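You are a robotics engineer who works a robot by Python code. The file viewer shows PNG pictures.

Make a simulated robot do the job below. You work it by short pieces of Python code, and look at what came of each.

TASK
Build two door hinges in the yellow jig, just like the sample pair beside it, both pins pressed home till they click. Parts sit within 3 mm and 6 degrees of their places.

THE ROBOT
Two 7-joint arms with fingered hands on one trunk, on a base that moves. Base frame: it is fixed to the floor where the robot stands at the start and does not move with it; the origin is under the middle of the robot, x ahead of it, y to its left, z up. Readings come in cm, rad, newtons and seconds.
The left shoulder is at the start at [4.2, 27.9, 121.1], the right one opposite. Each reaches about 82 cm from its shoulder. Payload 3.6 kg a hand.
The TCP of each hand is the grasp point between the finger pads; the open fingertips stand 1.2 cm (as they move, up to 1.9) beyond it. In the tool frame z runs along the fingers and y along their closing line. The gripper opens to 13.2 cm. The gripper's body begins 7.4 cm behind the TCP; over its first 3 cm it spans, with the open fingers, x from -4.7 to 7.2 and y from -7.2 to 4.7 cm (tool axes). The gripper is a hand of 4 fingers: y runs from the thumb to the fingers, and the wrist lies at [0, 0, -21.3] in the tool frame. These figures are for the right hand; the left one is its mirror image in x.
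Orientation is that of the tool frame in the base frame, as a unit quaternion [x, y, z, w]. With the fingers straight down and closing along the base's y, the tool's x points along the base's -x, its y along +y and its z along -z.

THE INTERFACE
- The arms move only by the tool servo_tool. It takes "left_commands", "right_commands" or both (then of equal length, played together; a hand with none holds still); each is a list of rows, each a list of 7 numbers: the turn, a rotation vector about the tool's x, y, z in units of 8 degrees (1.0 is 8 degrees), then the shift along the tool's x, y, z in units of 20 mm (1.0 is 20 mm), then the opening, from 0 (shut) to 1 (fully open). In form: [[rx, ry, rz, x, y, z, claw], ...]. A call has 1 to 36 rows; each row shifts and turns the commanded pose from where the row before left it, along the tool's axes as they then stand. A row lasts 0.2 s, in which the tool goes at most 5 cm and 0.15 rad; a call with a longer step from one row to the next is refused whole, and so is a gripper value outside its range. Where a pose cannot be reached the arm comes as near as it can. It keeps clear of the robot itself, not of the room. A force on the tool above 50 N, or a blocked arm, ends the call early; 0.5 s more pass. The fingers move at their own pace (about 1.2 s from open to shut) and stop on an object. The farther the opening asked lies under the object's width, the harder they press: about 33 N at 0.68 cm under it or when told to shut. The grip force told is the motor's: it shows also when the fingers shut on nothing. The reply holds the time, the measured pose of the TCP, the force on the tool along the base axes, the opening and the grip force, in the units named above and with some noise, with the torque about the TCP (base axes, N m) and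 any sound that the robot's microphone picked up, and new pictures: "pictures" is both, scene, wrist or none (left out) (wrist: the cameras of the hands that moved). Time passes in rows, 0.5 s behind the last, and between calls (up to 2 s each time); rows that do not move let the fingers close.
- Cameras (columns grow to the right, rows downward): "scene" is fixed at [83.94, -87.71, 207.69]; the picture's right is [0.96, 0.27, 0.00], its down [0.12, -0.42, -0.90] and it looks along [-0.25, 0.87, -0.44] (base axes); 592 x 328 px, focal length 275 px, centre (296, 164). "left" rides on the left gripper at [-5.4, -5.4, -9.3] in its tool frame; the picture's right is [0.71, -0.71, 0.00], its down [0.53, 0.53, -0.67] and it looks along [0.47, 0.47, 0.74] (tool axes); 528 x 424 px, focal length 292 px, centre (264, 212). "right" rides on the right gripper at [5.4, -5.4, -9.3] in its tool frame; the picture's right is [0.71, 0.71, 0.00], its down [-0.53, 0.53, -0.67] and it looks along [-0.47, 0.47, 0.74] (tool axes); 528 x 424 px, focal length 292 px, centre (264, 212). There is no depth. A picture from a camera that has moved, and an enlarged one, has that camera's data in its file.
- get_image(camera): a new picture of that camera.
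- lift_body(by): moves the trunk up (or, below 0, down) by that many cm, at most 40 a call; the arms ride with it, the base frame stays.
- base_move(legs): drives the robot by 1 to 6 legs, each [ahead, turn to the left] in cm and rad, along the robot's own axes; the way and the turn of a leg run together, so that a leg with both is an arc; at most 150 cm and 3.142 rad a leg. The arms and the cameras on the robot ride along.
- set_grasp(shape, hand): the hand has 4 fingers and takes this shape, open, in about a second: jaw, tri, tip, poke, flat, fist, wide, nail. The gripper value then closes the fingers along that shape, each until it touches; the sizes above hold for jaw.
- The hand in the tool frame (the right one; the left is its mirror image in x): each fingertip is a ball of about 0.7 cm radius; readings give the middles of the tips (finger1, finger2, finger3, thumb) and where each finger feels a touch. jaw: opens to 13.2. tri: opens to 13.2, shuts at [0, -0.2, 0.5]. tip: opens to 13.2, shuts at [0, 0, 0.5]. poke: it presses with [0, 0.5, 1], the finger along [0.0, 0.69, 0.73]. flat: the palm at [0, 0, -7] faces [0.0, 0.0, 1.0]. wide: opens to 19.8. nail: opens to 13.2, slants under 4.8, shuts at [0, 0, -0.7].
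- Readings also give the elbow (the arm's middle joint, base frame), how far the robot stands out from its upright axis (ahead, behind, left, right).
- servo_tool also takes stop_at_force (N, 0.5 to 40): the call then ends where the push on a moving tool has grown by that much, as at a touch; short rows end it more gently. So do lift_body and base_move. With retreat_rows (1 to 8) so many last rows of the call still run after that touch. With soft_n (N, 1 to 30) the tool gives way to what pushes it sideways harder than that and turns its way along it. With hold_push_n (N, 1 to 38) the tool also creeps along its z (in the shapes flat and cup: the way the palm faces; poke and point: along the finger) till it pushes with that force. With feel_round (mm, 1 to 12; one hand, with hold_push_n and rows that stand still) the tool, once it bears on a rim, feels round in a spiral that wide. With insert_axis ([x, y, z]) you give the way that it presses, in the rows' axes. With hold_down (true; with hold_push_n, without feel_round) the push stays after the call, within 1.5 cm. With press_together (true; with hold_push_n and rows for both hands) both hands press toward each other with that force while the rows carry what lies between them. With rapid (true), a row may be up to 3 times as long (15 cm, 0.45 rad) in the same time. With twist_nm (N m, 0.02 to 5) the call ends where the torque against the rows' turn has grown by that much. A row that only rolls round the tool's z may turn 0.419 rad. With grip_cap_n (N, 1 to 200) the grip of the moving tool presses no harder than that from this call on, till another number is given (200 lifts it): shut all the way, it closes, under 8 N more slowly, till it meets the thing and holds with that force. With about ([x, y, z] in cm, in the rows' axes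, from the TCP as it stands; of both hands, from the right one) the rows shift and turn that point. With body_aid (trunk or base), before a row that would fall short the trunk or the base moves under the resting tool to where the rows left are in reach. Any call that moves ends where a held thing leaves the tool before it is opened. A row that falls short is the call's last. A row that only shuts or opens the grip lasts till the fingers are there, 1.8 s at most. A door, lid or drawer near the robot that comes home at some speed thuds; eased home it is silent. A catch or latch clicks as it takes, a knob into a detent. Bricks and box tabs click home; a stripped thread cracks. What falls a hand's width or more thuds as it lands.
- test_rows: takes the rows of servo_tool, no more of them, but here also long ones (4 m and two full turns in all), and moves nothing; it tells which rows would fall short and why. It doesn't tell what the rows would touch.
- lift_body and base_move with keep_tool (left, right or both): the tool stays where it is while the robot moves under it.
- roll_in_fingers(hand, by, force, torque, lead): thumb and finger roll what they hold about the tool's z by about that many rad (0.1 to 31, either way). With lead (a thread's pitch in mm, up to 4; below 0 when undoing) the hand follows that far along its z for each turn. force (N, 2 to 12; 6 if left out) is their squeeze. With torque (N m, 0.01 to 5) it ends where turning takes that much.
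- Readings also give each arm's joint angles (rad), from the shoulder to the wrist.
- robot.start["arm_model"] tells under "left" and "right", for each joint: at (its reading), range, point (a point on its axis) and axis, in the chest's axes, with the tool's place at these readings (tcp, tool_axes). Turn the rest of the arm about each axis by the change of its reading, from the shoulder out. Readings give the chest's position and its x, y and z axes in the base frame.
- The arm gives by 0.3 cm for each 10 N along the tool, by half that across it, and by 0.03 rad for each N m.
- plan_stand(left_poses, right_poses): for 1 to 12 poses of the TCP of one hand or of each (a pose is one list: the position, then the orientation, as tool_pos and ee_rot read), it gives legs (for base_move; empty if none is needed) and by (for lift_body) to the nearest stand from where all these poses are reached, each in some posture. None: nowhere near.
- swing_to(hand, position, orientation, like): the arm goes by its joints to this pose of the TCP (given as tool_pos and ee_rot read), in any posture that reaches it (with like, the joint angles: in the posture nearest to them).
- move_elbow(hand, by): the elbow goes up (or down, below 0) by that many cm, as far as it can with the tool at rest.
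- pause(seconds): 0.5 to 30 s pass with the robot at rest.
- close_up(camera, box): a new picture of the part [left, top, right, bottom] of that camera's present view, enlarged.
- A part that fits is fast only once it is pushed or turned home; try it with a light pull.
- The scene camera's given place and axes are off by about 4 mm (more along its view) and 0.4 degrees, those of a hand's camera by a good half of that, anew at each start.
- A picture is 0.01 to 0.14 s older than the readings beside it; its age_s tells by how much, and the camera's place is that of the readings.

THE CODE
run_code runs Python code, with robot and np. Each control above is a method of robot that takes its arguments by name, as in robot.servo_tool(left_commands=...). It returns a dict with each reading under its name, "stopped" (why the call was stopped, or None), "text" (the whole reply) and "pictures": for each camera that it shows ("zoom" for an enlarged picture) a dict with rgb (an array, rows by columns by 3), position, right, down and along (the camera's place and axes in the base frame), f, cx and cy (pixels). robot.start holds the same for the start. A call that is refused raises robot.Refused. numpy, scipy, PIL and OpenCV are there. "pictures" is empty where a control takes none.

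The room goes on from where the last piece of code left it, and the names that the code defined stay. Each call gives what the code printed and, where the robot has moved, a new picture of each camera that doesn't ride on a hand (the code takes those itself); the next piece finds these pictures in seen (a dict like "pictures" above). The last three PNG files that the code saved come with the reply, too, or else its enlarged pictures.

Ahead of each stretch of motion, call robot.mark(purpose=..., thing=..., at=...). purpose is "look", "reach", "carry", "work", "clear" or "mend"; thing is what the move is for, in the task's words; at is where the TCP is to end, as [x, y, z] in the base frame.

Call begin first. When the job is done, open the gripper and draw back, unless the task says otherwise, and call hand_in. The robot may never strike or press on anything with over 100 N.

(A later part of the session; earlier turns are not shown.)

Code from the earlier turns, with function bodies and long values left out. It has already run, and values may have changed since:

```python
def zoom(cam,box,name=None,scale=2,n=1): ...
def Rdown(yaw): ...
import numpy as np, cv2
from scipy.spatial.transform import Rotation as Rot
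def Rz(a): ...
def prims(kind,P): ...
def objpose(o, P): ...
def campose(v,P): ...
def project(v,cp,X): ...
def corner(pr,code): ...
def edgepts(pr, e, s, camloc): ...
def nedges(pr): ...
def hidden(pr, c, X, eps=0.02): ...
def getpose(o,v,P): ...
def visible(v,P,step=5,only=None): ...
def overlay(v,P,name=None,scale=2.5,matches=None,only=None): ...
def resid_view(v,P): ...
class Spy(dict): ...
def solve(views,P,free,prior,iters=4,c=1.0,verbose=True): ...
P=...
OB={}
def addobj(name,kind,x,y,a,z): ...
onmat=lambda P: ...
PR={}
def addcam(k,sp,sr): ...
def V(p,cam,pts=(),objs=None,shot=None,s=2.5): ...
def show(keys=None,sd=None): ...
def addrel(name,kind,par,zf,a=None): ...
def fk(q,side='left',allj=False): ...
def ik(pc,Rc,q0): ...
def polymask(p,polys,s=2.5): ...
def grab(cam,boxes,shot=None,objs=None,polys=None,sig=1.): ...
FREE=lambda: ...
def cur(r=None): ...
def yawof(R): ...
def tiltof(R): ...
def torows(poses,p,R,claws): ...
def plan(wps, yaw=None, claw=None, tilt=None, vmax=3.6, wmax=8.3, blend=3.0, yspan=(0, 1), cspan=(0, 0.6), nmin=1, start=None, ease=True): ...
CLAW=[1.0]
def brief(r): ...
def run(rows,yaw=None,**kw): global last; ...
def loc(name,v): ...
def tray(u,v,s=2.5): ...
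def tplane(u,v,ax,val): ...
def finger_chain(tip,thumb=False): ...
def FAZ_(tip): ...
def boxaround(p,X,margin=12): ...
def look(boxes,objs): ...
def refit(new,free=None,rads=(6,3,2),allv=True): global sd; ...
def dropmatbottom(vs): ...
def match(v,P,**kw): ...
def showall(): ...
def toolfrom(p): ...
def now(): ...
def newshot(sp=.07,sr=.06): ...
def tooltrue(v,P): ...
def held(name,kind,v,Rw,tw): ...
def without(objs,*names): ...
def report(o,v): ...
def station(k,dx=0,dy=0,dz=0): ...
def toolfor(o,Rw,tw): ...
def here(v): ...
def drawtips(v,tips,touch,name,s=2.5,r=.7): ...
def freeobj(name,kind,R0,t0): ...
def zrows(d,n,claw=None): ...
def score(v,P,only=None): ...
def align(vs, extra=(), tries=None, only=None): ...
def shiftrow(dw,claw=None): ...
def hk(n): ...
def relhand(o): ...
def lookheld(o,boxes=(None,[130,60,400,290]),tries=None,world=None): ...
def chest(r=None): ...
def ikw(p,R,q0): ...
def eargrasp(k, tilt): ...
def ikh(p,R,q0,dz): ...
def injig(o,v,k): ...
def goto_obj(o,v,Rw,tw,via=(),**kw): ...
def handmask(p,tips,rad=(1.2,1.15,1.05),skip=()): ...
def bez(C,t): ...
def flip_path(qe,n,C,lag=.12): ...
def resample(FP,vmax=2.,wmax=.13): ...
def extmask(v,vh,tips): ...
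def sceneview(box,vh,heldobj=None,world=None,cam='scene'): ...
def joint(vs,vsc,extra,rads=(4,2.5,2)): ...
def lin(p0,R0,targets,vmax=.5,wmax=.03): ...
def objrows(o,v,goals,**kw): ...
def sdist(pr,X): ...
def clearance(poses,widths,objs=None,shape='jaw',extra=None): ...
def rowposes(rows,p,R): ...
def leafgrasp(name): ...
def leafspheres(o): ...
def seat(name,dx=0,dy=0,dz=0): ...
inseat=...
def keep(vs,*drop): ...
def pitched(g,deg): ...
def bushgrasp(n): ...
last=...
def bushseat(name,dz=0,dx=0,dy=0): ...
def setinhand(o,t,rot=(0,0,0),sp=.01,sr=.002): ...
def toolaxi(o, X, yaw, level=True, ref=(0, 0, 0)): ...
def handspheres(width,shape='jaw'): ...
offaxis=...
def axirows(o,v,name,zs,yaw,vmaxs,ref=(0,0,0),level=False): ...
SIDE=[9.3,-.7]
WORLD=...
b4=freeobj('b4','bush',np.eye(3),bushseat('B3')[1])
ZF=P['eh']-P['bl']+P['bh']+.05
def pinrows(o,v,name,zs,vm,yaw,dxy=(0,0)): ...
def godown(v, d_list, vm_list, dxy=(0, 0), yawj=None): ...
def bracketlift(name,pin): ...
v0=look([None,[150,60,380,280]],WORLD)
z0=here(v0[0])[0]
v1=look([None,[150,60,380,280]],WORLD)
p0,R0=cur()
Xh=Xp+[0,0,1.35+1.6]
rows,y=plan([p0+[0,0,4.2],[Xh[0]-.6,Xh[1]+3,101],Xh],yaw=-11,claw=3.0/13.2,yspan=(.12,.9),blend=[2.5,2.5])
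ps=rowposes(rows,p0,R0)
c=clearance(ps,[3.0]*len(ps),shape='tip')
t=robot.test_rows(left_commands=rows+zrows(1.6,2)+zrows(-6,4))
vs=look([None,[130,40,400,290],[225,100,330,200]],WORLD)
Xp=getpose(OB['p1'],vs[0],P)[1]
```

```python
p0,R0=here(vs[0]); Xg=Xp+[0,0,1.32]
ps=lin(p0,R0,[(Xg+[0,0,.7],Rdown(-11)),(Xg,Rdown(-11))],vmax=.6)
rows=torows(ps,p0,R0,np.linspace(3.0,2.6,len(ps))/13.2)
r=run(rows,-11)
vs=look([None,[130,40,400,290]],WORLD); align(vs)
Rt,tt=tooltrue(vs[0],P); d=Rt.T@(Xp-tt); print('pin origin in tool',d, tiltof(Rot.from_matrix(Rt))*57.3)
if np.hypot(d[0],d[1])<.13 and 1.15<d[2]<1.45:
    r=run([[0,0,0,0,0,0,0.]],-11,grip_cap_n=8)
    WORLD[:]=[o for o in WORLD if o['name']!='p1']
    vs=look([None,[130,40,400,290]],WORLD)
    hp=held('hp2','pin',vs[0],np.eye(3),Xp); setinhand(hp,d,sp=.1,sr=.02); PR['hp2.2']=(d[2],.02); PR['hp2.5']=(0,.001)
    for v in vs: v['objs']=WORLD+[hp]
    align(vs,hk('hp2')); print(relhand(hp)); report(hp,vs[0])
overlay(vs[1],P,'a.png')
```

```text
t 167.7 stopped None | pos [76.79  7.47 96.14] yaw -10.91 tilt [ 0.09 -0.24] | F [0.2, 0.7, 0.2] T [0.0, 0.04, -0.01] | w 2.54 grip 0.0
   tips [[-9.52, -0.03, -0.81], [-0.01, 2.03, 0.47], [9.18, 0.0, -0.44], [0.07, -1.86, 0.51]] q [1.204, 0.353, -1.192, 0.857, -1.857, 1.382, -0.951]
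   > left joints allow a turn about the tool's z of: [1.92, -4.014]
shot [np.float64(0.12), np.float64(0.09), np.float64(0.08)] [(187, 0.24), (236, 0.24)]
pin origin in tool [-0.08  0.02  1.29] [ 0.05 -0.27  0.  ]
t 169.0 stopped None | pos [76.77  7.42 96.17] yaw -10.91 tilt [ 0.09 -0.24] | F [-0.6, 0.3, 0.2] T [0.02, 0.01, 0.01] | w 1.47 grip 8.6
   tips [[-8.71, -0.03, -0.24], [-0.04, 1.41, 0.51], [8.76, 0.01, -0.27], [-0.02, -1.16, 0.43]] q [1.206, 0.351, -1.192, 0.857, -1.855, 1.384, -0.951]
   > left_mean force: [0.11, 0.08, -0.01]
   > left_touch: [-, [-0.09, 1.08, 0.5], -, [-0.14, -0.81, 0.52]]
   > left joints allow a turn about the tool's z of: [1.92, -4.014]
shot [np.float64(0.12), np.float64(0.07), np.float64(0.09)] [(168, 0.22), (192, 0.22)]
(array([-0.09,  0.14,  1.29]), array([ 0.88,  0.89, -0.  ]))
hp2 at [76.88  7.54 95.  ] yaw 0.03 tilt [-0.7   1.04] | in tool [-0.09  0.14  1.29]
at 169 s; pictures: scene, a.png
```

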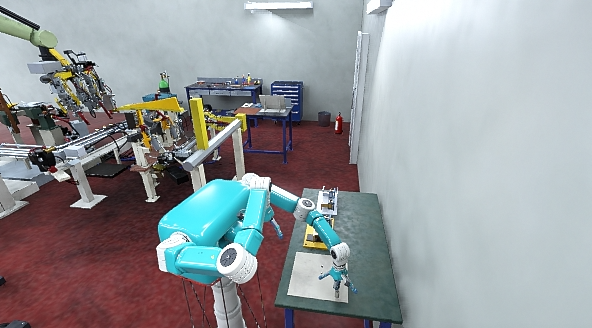

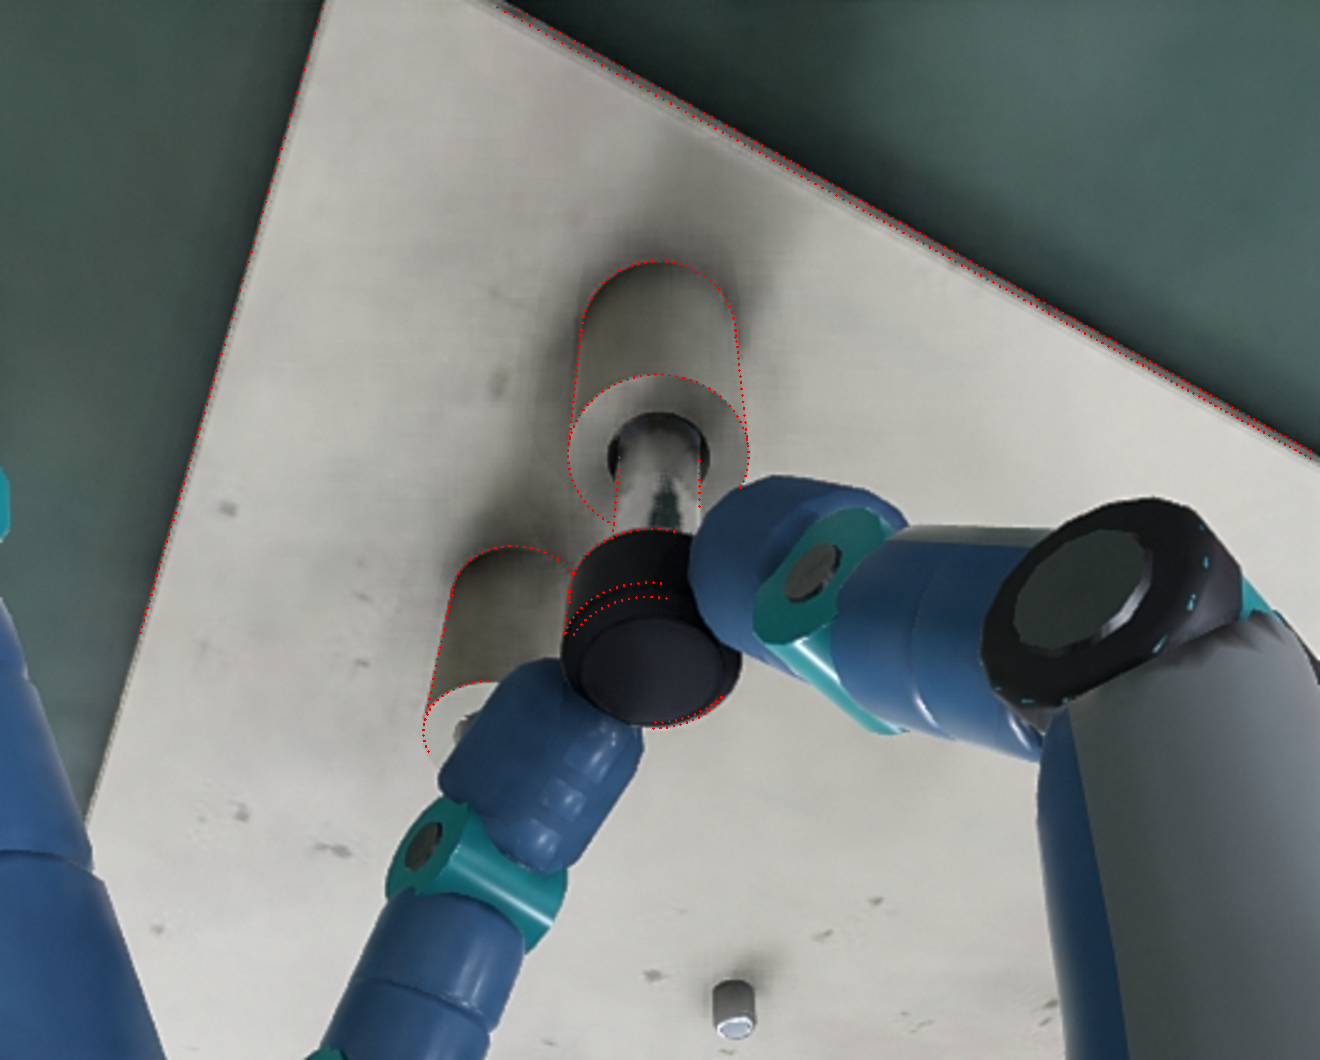

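```python
p0,R0=cur(); st=(p0+[0,0,4.],R0)
pB=toolaxi(hp,loc('B3',[0,-.04,ZF+1.0]),-11,level=False,ref=(0,0,-6.2))[0]; print(pB)
rows,y=plan([p0+[0,0,10.3],pB+[0,0,2.2],pB],yaw=-11,start=st,blend=[3,2.],vmax=3.2)
lift=zrows(-.4,1)+zrows(-3.6,4)
ps=rowposes(rows,*st); ex=np.array([[0,0,z,.5] for z in np.linspace(1.5,7.1,8)])
c=clearance(ps,[1.4]*len(ps),shape='tip',extra=ex); print(c,len(rows))
t=robot.test_rows(left_commands=lift+rows); print(t['text'])
assert 'every row is in reach' in t['text'] and min(v[0] for v in c.values())>.7
robot.mark(purpose='carry',thing='second pin',at=[float(x) for x in pB])
r=run(lift+rows,y)
vs=look([None,[150,40,380,260],[238,78,294,134]],WORLD+[hp])
for i in range(5): PR['hp2.%d'%i]=(P['hp2.%d'%i],.06 if i<3 else .015)
PR['hp2.2']=(1.29,.02)
align(vs,hk('hp2')); print(relhand(hp)); offaxis(hp,vs[0],'B3',ZF,ref=(0,0,-P['pl'])); offaxis(hp,vs[0],'B3',ZF)
vsc=sceneview([303,211,341,245],vs[0],hp)
joint(vs,vsc,hk('hp2')+['b4.0','b4.1'],rads=(5,3,2))
print(relhand(hp)); offaxis(hp,vs[0],'B3',ZF,ref=(0,0,-P['pl'])); offaxis(hp,vs[0],'B3',ZF); offaxis(b4,vs[0],'B3',0); inseat(OB['G3'],vs[0],'B3')
overlay(vs[2],P,'a.png'); overlay(vsc,P,'b.png')
```

```text
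[ 63.73  45.24 104.38]
{'h1': (1.65, 0), 'B3': (1.63, 16), 'b4': (0.83, 16), 'G3': (2.57, 16)} 17
every row is in reach
left fingertips at the last pose, as now bent (base frame): [[72.4, 43.6, 104.7], [64.2, 46.7, 104.0], [55.3, 47.0, 104.7], [63.7, 44.1, 104.0]]
t 173.9 stopped None | pos [ 63.88  45.26 104.49] yaw -10.91 tilt [-0.09  0.24] | F [1.0, 0.3, -0.9] T [-0.02, 0.0, 0.02] | w 1.37 grip 8.4
   tips [[-7.92, -0.03, 0.33], [-0.04, 1.41, 0.51], [8.52, 0.02, 0.01], [-0.02, -1.16, 0.43]] q [0.752, 1.524, -0.97, 1.726, -1.569, 1.309, -1.281]
   > left_touch: [-, [-0.06, 1.01, 0.54], -, [-0.08, -0.79, 0.53]]
   > left joints allow a turn about the tool's z of: [1.571, -4.189]
shot [np.float64(-0.02), np.float64(0.09), np.float64(0.01)] [(581, 0.24), (972, 0.29), (491, 0.84)]
(array([-0.15,  0.14,  1.27]), array([ 0.7 ,  0.18, -0.  ]))
hp2 off axis of B3 [ 0.33 -0.13  1.79] lean [0.84 0.81]
hp2 off axis of B3 [ 0.41 -0.05  7.37] lean [0.84 0.81]
[(582, 0.24), (966, 0.24), (522, 0.56), (1182, 0.36)]
(array([-0.15,  0.14,  1.28]), array([ 0.7 ,  0.15, -0.  ]))
hp2 off axis of B3 [ 0.33 -0.11  1.77] lean [0.82 0.85]
hp2 off axis of B3 [ 0.41 -0.02  7.35] lean [0.82 0.85]
b4 off axis of B3 [-0.01 -0.04  4.92] lean [ 0.39 -0.88]
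G3 off seat in B3 [-0.02  0.04  0.06] yaw 0.12 tilt [0. 0.]
at 174 s; pictures: scene, a.png, b.png
```

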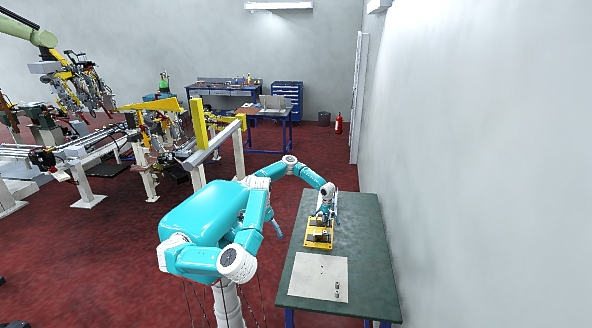

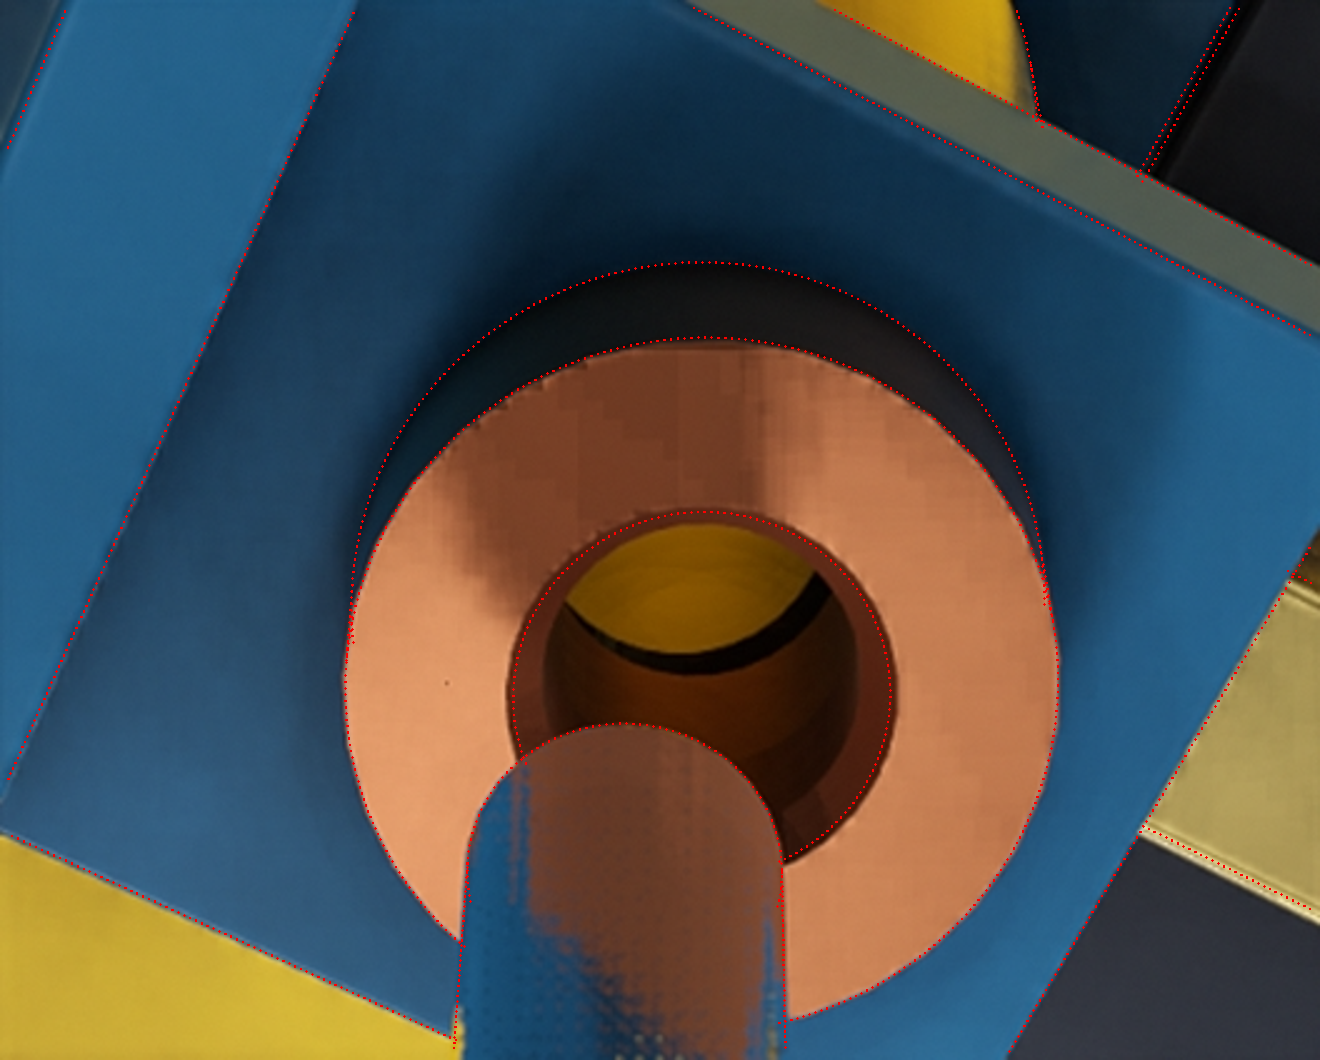

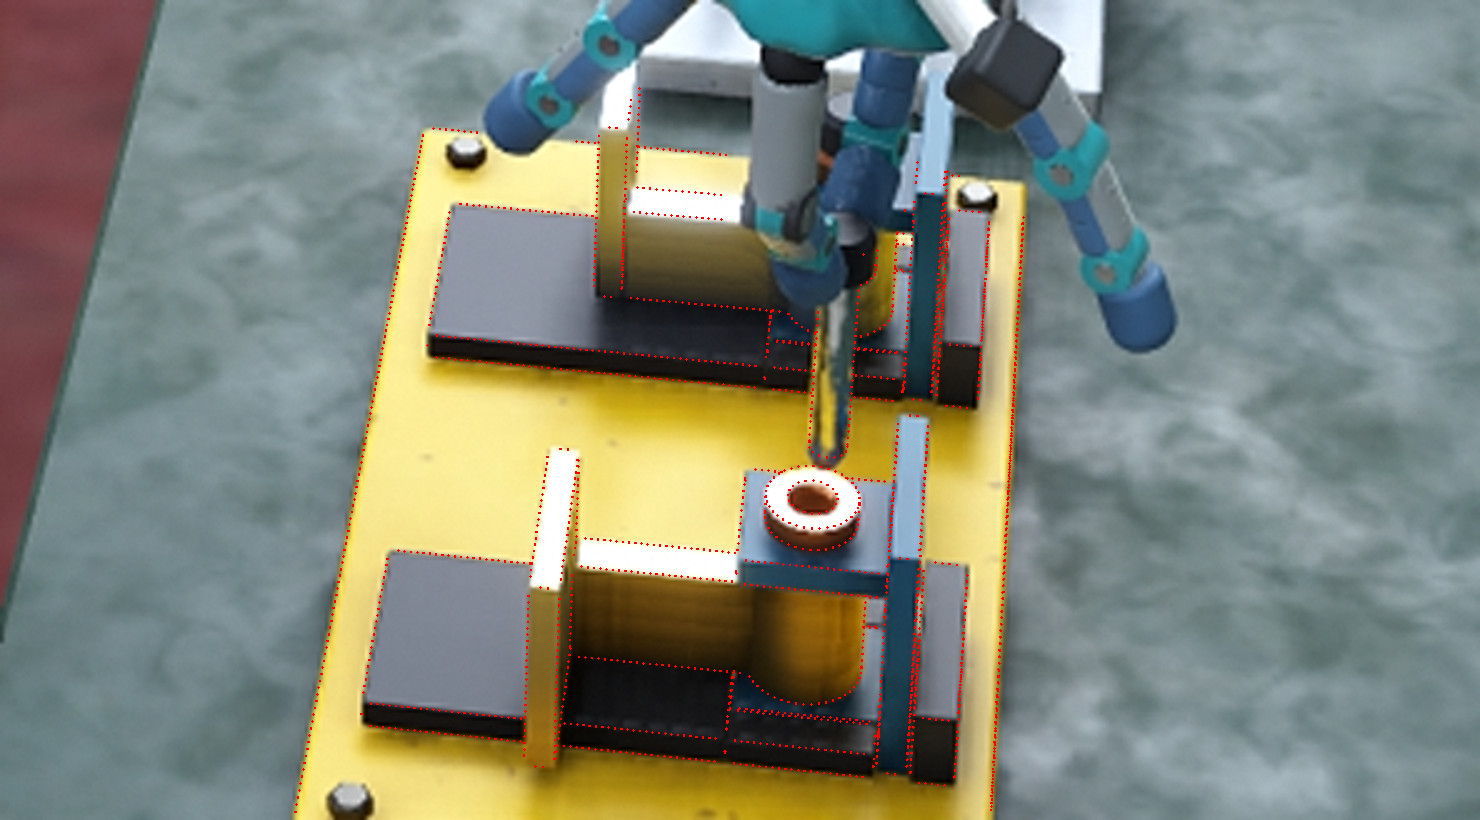

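```python
rows,g=pinrows(hp,vs[0],'B3',[6.4],[.35],-11,(-.01,0.0)); print(len(rows),g[0],np.degrees(tiltof(g[1])))
robot.mark(purpose='carry',thing='second pin',at=[float(x) for x in g[0]-[0,0,3.5]])
r=run(rows,-11)
vs=look([None,[150,40,380,260],[238,78,294,134]],WORLD+[hp])
for i in range(5): PR['hp2.%d'%i]=(P['hp2.%d'%i],.02 if i<3 else .003)
align(vs,hk('hp2'))
vsc=sceneview([303,211,341,245],vs[0],hp)
joint(vs,vsc,hk('hp2'),rads=(4,3,2))
print(relhand(hp)); offaxis(hp,vs[0],'B3',ZF,ref=(0,0,-P['pl'])); offaxis(hp,vs[0],'B3',ZF)
overlay(vs[2],P,'a.png'); overlay(vsc,P,'b.png')
```

```text
4 [ 63.51  45.18 103.57] [ 0.73 -0.5   0.  ]
t 175.0 stopped None | pos [ 63.47  45.24 103.49] yaw -11.02 tilt [ 0.74 -0.65] | F [-0.1, 0.0, -0.7] T [-0.01, -0.01, -0.02] | w 1.37 grip 7.7
   tips [[-7.92, -0.03, 0.33], [-0.04, 1.41, 0.51], [8.52, 0.02, 0.01], [-0.02, -1.16, 0.43]] q [0.731, 1.527, -0.979, 1.752, -1.602, 1.276, -1.255]
   > left_touch: [-, [-0.1, 1.07, 0.48], -, [-0.09, -0.84, 0.46]]
   > left joints allow a turn about the tool's z of: [1.745, -4.189]
shot [np.float64(-0.0), np.float64(0.03), np.float64(0.05)] [(587, 0.24), (940, 0.26), (506, 0.53)]
[(590, 0.24), (939, 0.25), (509, 0.54), (1127, 0.34)]
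(array([-0.15,  0.13,  1.27]), array([0.71, 0.36, 0.  ]))
hp2 off axis of B3 [-0.01  0.06  0.86] lean [0.12 0.11]
hp2 off axis of B3 [0.   0.07 6.44] lean [0.12 0.11]
at 175 s; pictures: scene, a.png, b.png
```

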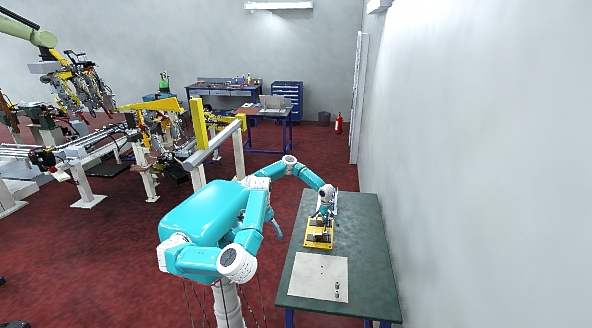

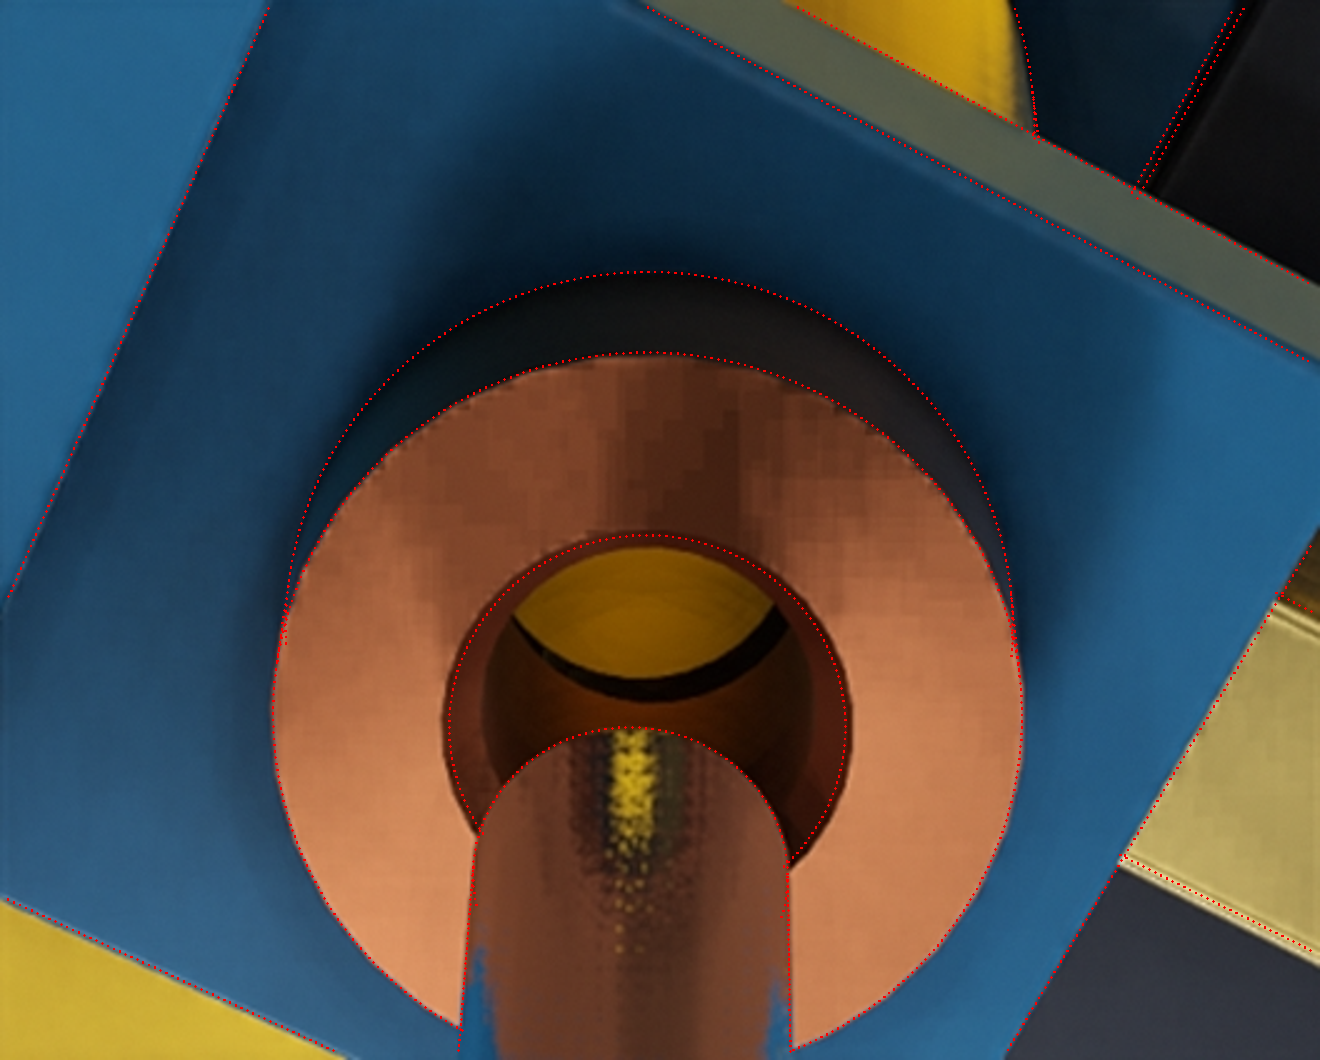

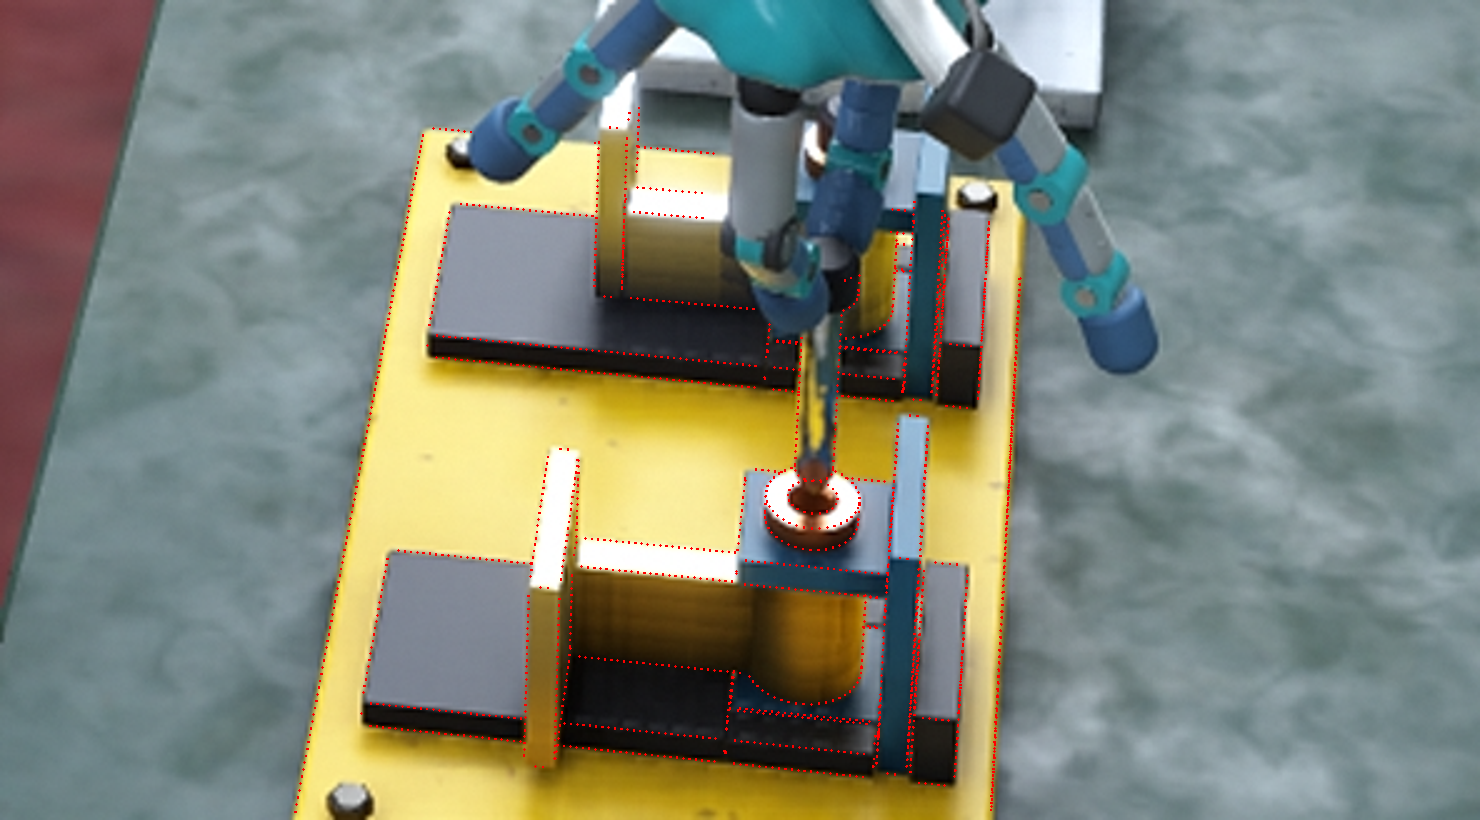

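```python
rows,g=godown(vs[0],[1.2,2.3,6.5],[.3,.36,.22],(0,-.03)); print(len(rows))
robot.mark(purpose='work',thing='second pin',at=[float(x) for x in g])
r=run(rows,-11,stop_at_force=11,grip_cap_n=16)
vs=look([None,[150,60,380,280]],WORLD+[hp])
for i in range(5): PR['hp2.%d'%i]=(P['hp2.%d'%i],.08 if i<3 else .01)
align(vs,hk('hp2')); print(relhand(hp)); offaxis(hp,vs[0],'B3',ZF)
overlay(vs[1],P,'a.png'); zoom('scene',[308,217,334,243],'b.png',2,n=2);
```

```text
29
t 179.7 stopped stopped in row 21 (left hand): the force on the tool changed by as much as was asked; the commanded pose now lies on the row's line, as far along as the tool got | pos [63.6  45.41 99.79] yaw -10.91 tilt [ 0.71 -0.99] | F [-0.6, 0.3, 2.9] T [-0.02, 0.0, -0.01] | w 1.48 grip 16.1
   tips [[-7.58, -0.01, 0.44], [0.01, 1.35, 0.41], [8.52, 0.02, 0.01], [0.05, -1.08, 0.4]] q [0.684, 1.47, -1.005, 1.71, -1.662, 1.211, -1.253]
   > left_touch: [-, [-0.1, 0.99, 0.46], -, [-0.01, -0.89, 0.44]]
   > left joints allow a turn about the tool's z of: [1.745, -4.189]
   > stopped in row 21 (left hand): the force on the tool changed by as much as was asked; the commanded pose now lies on the row's line, as far along as the tool got
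shot [np.float64(0.0), np.float64(0.04), np.float64(-0.05)] [(561, 0.25), (795, 0.34)]
(array([-0.17,  0.15,  1.21]), array([1.12, 0.99, 0.  ]))
hp2 off axis of B3 [0.08 0.06 2.72] lean [0.48 0.25]
at 180 s; pictures: scene, a.png, b.png
```

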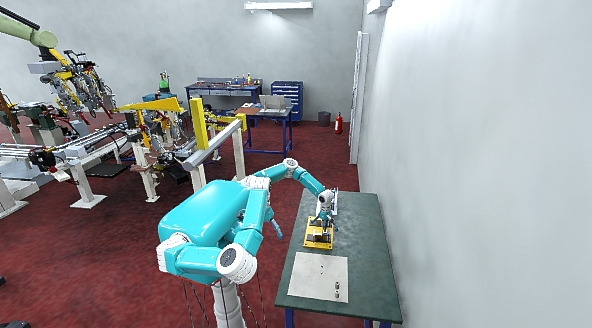

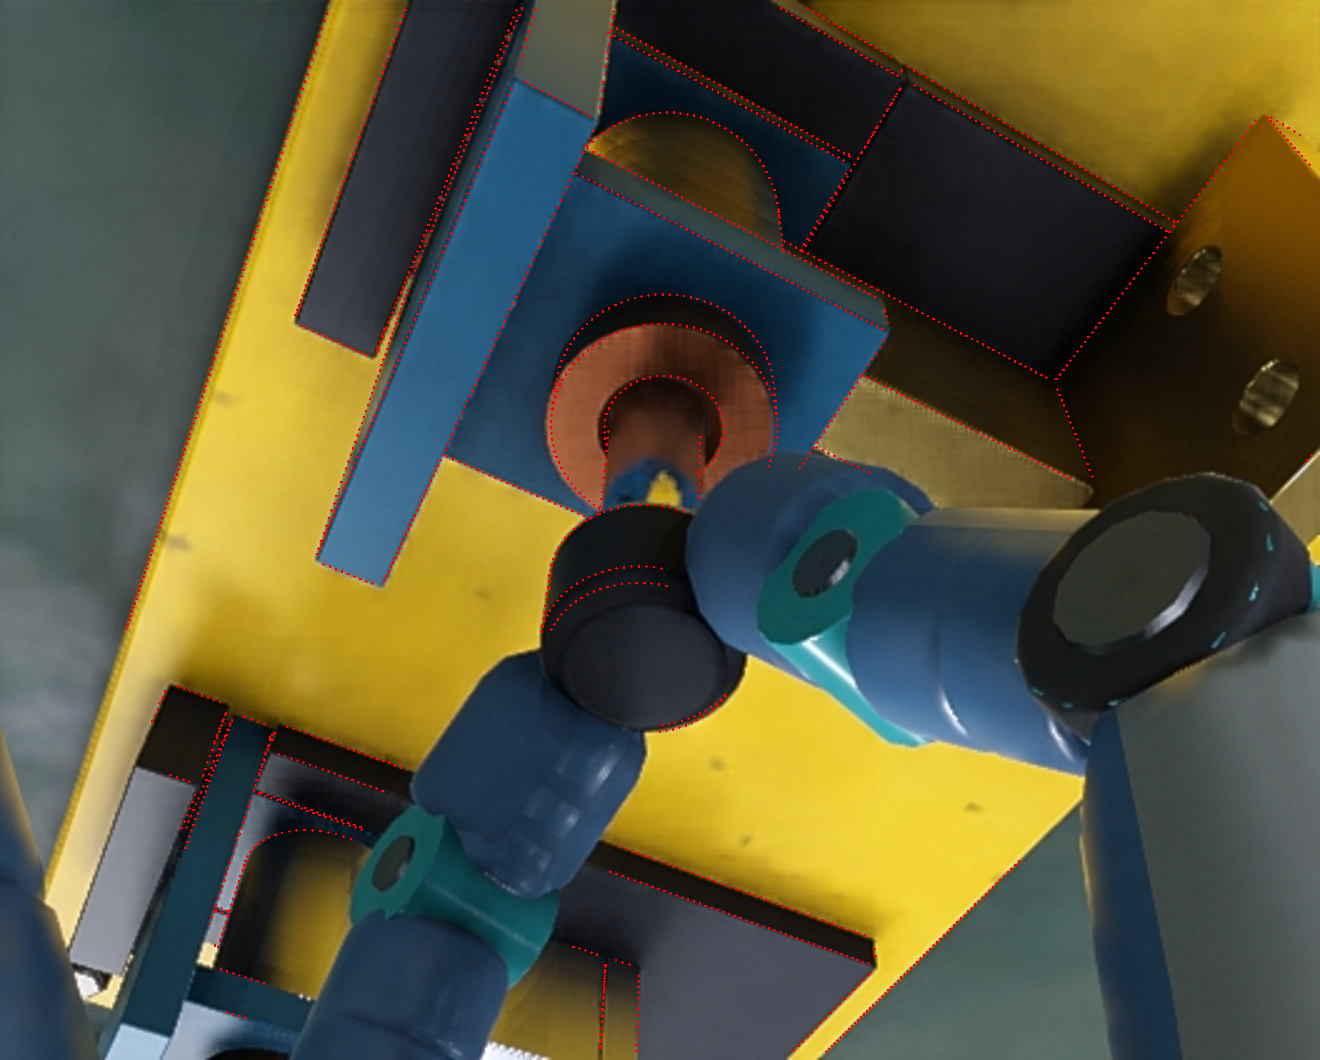

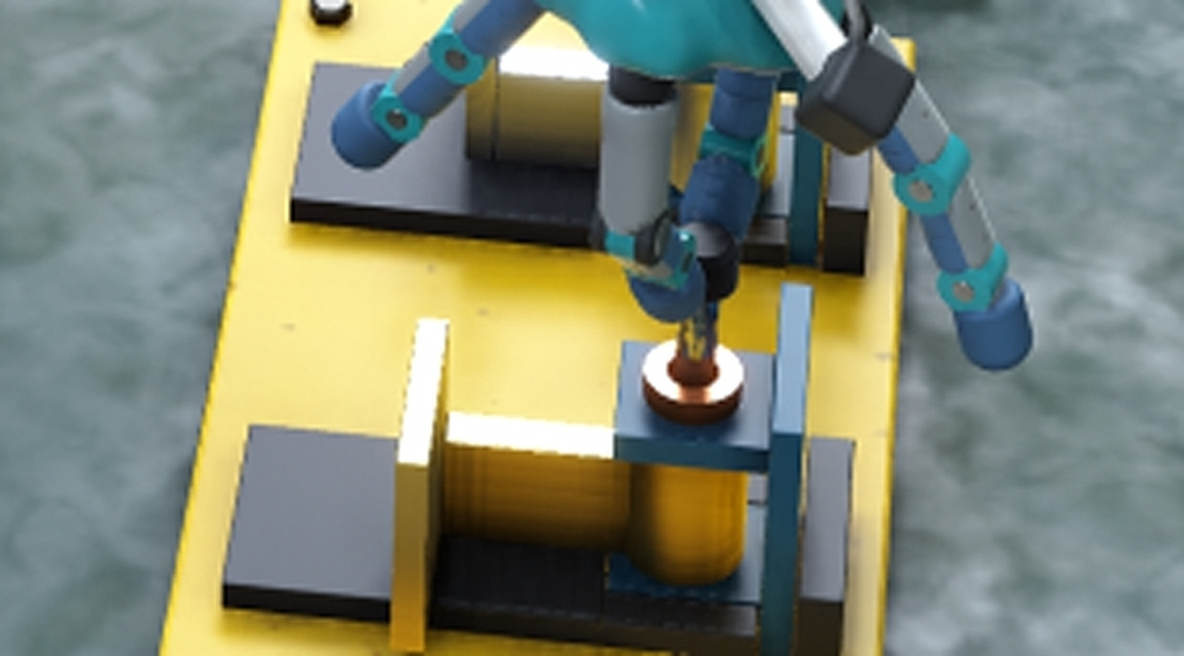

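```python
Xn=getpose(hp,vs[0],P)[1]
p4=freeobj('p4','pin',np.eye(3),Xn); PR['p4.5']=(0,.001); PR['p4.3']=(0,.01); PR['p4.4']=(0,.01); WORLD.append(p4)
p0,R0=here(vs[0])
Xa=loc('B3',[0.02,0.02,ZF+2.72+1.15+1.3+.45])
ps=[(p0,R0)]+lin(p0,R0,[(Xa,Rdown(-11))],vmax=.65)
rows=torows(ps,p0,R0,[2.7/13.2]*(len(ps)-1)+[2.0/13.2])+[[0,0,0,0,0,0,0.]]
robot.mark(purpose='work',thing='second pin',at=[float(x) for x in loc('B3',[0,0,ZF+2.35])])
r=run(rows,-11,grip_cap_n=20)
vs=look([None,[150,60,380,280]],WORLD)
for i in range(3): PR['p4.%d'%i]=(P['p4.%d'%i],.1)
align(vs,hk('p4')); vsc=sceneview([303,211,341,245],vs[0]); joint(vs,vsc,hk('p4'),rads=(3,2))
print(Rz(P['jig.a']).T@(here(vs[0])[0]-loc('B3',[0,0,ZF]))); offaxis(p4,vs[0],'B3',ZF)
overlay(vs[1],P,'a.png'); overlay(vsc,P,'b.png')
```

```text
t 183.0 stopped None | pos [ 63.59  45.34 101.31] yaw -11.36 tilt [0.25 0.21] | F [0.2, 0.5, -0.4] T [-0.01, 0.02, 0.04] | w 0.01 grip 19.9
   tips [[-9.38, -0.05, -0.82], [-0.03, 0.3, 0.48], [9.39, -0.02, -0.72], [0.03, -0.29, 0.4]] q [0.71, 1.48, -0.993, 1.702, -1.621, 1.26, -1.281]
   > left joints allow a turn about the tool's z of: [1.745, -4.189]
shot [np.float64(0.11), np.float64(-0.04), np.float64(-0.07)] [(628, 0.24), (979, 0.33)]
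[(628, 0.24), (981, 0.32), (1029, 0.33)]
[-0.01  0.02  5.46]
p4 off axis of B3 [0.1  0.01 2.8 ] lean [0.68 0.34]
at 183 s; pictures: scene, a.png, b.png
```

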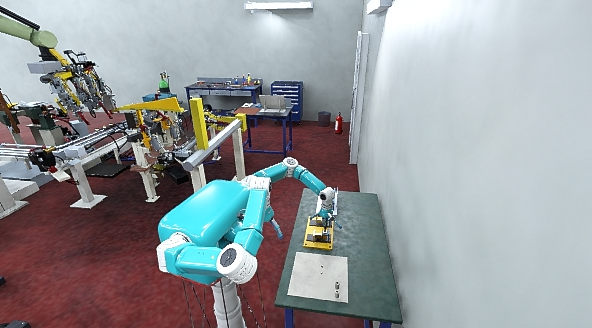

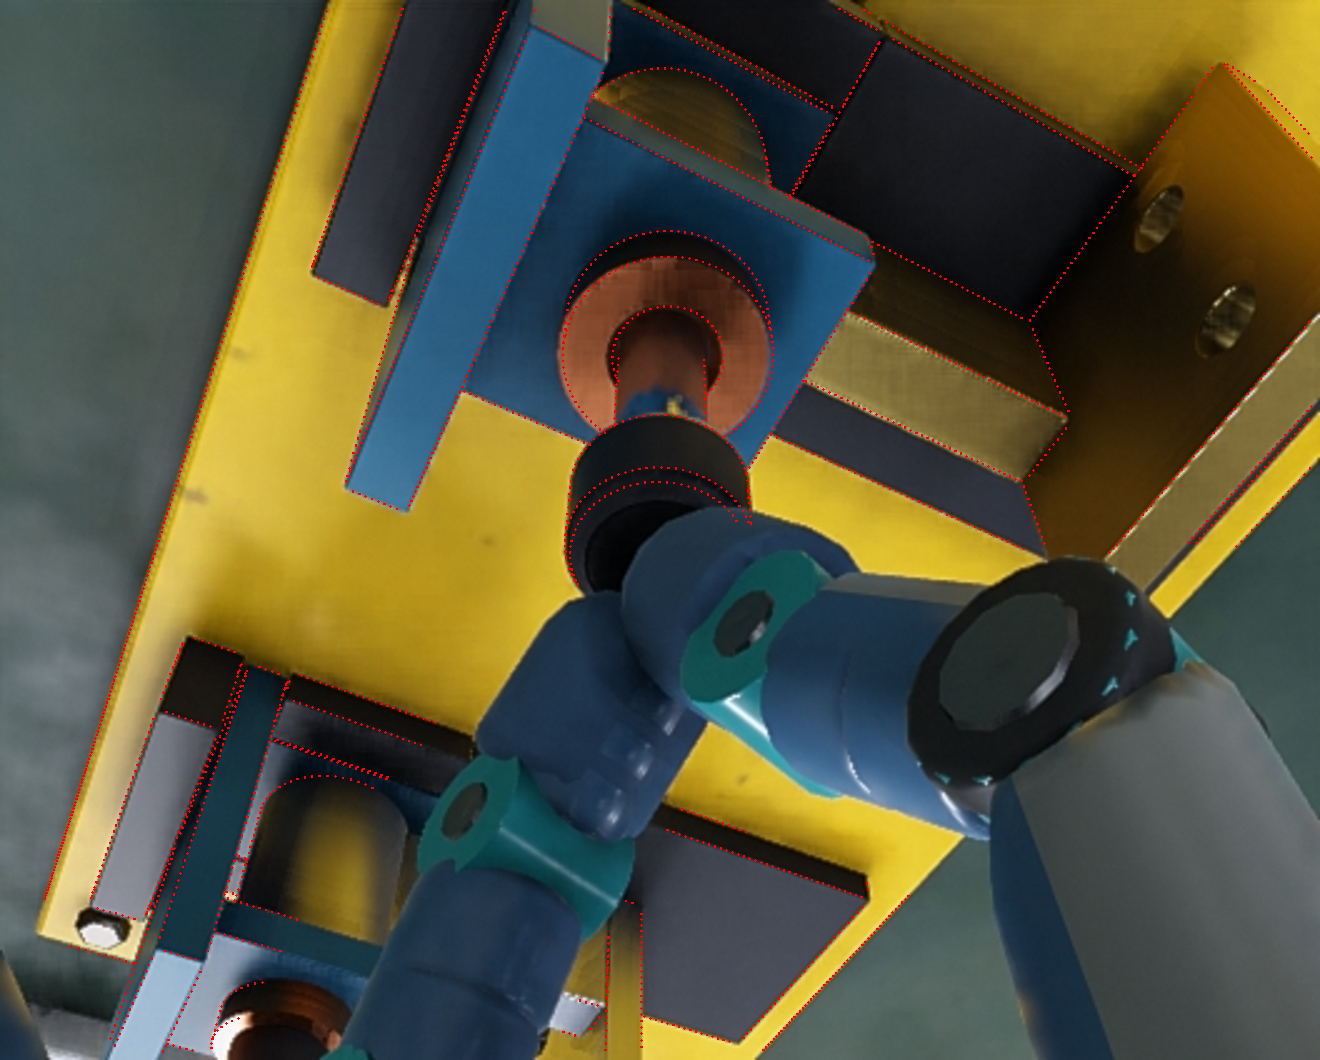

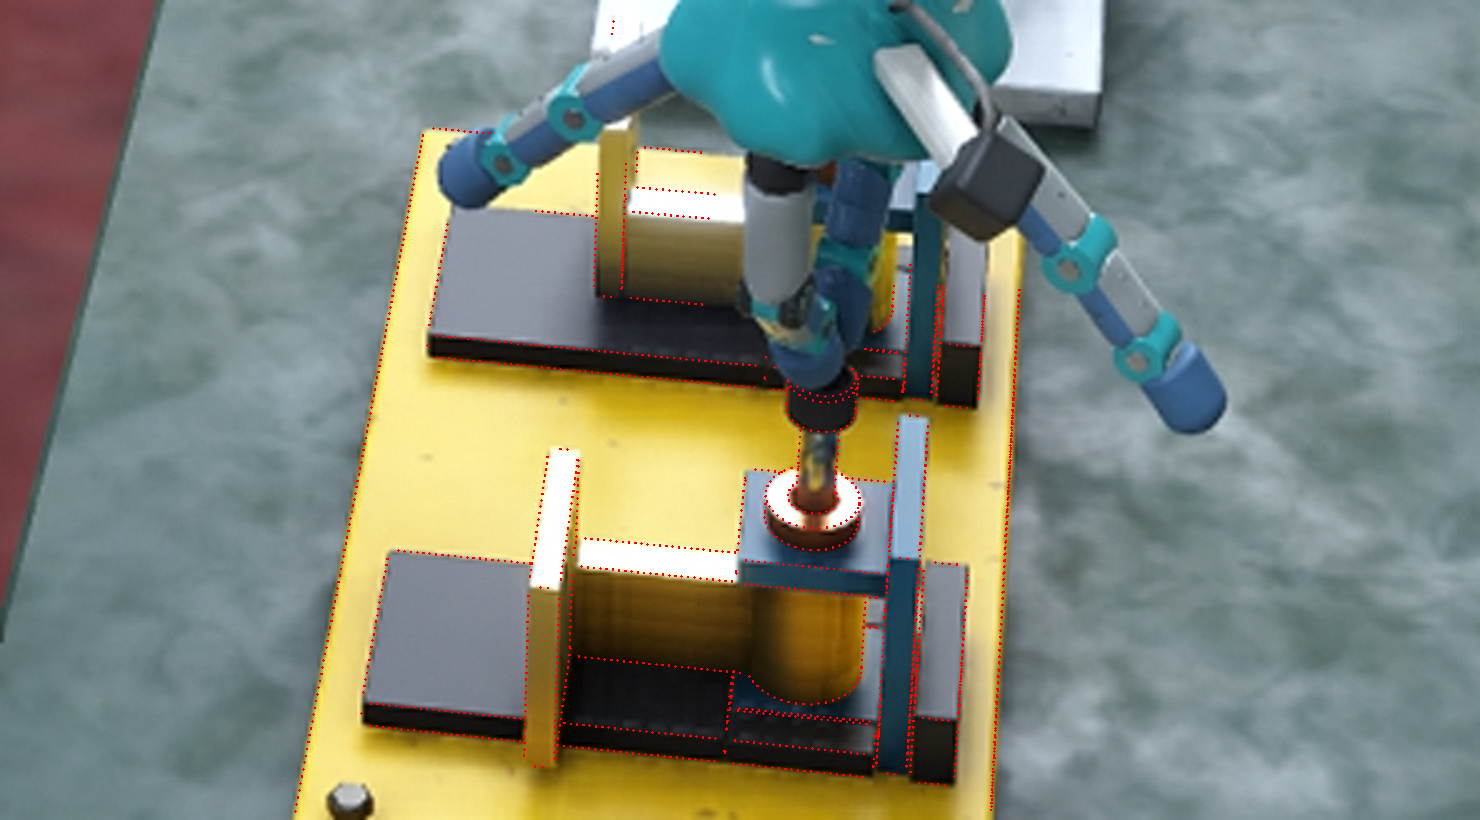

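```python
sh=Rz(P['jig.a'])@np.array([-.015,0,0])
rows=zrows(0,2)+[shiftrow(sh)]*3+zrows(0,9)
r=run(rows,-11,hold_push_n=20)
vs=look([None,[150,60,380,280]],[o for o in WORLD if o['name']!='p4']); align(vs); print(Rz(P['jig.a']).T@(here(vs[0])[0]-loc('B3',[0,0,ZF])))
overlay(vs[1],P,'a.png'); zoom('scene',[308,219,334,243],'b.png',2,n=2);
```

```text
t 186.2 stopped None | pos [63.66 45.4  98.07] yaw -11.36 tilt [0.48 0.18] | F [-1.3, 0.8, 13.7] T [-0.01, 0.07, 0.01] | w 0.01 grip 20.0
   tips [[-7.47, -0.06, 0.32], [0.0, 0.44, 0.36], [7.67, 0.0, 0.38], [-0.03, -0.31, 0.42]] q [0.675, 1.428, -1.016, 1.658, -1.667, 1.208, -1.286]
   > left_mean force: [-1.25, 0.07, 10.33]
   > left joints allow a turn about the tool's z of: [1.745, -4.189]
   > heard: snap
shot [np.float64(0.09), np.float64(-0.06), np.float64(-0.11)] [(551, 0.26), (727, 0.32)]
[-0.03  0.01  2.3 ]
at 186 s; pictures: scene, a.png, b.png
```

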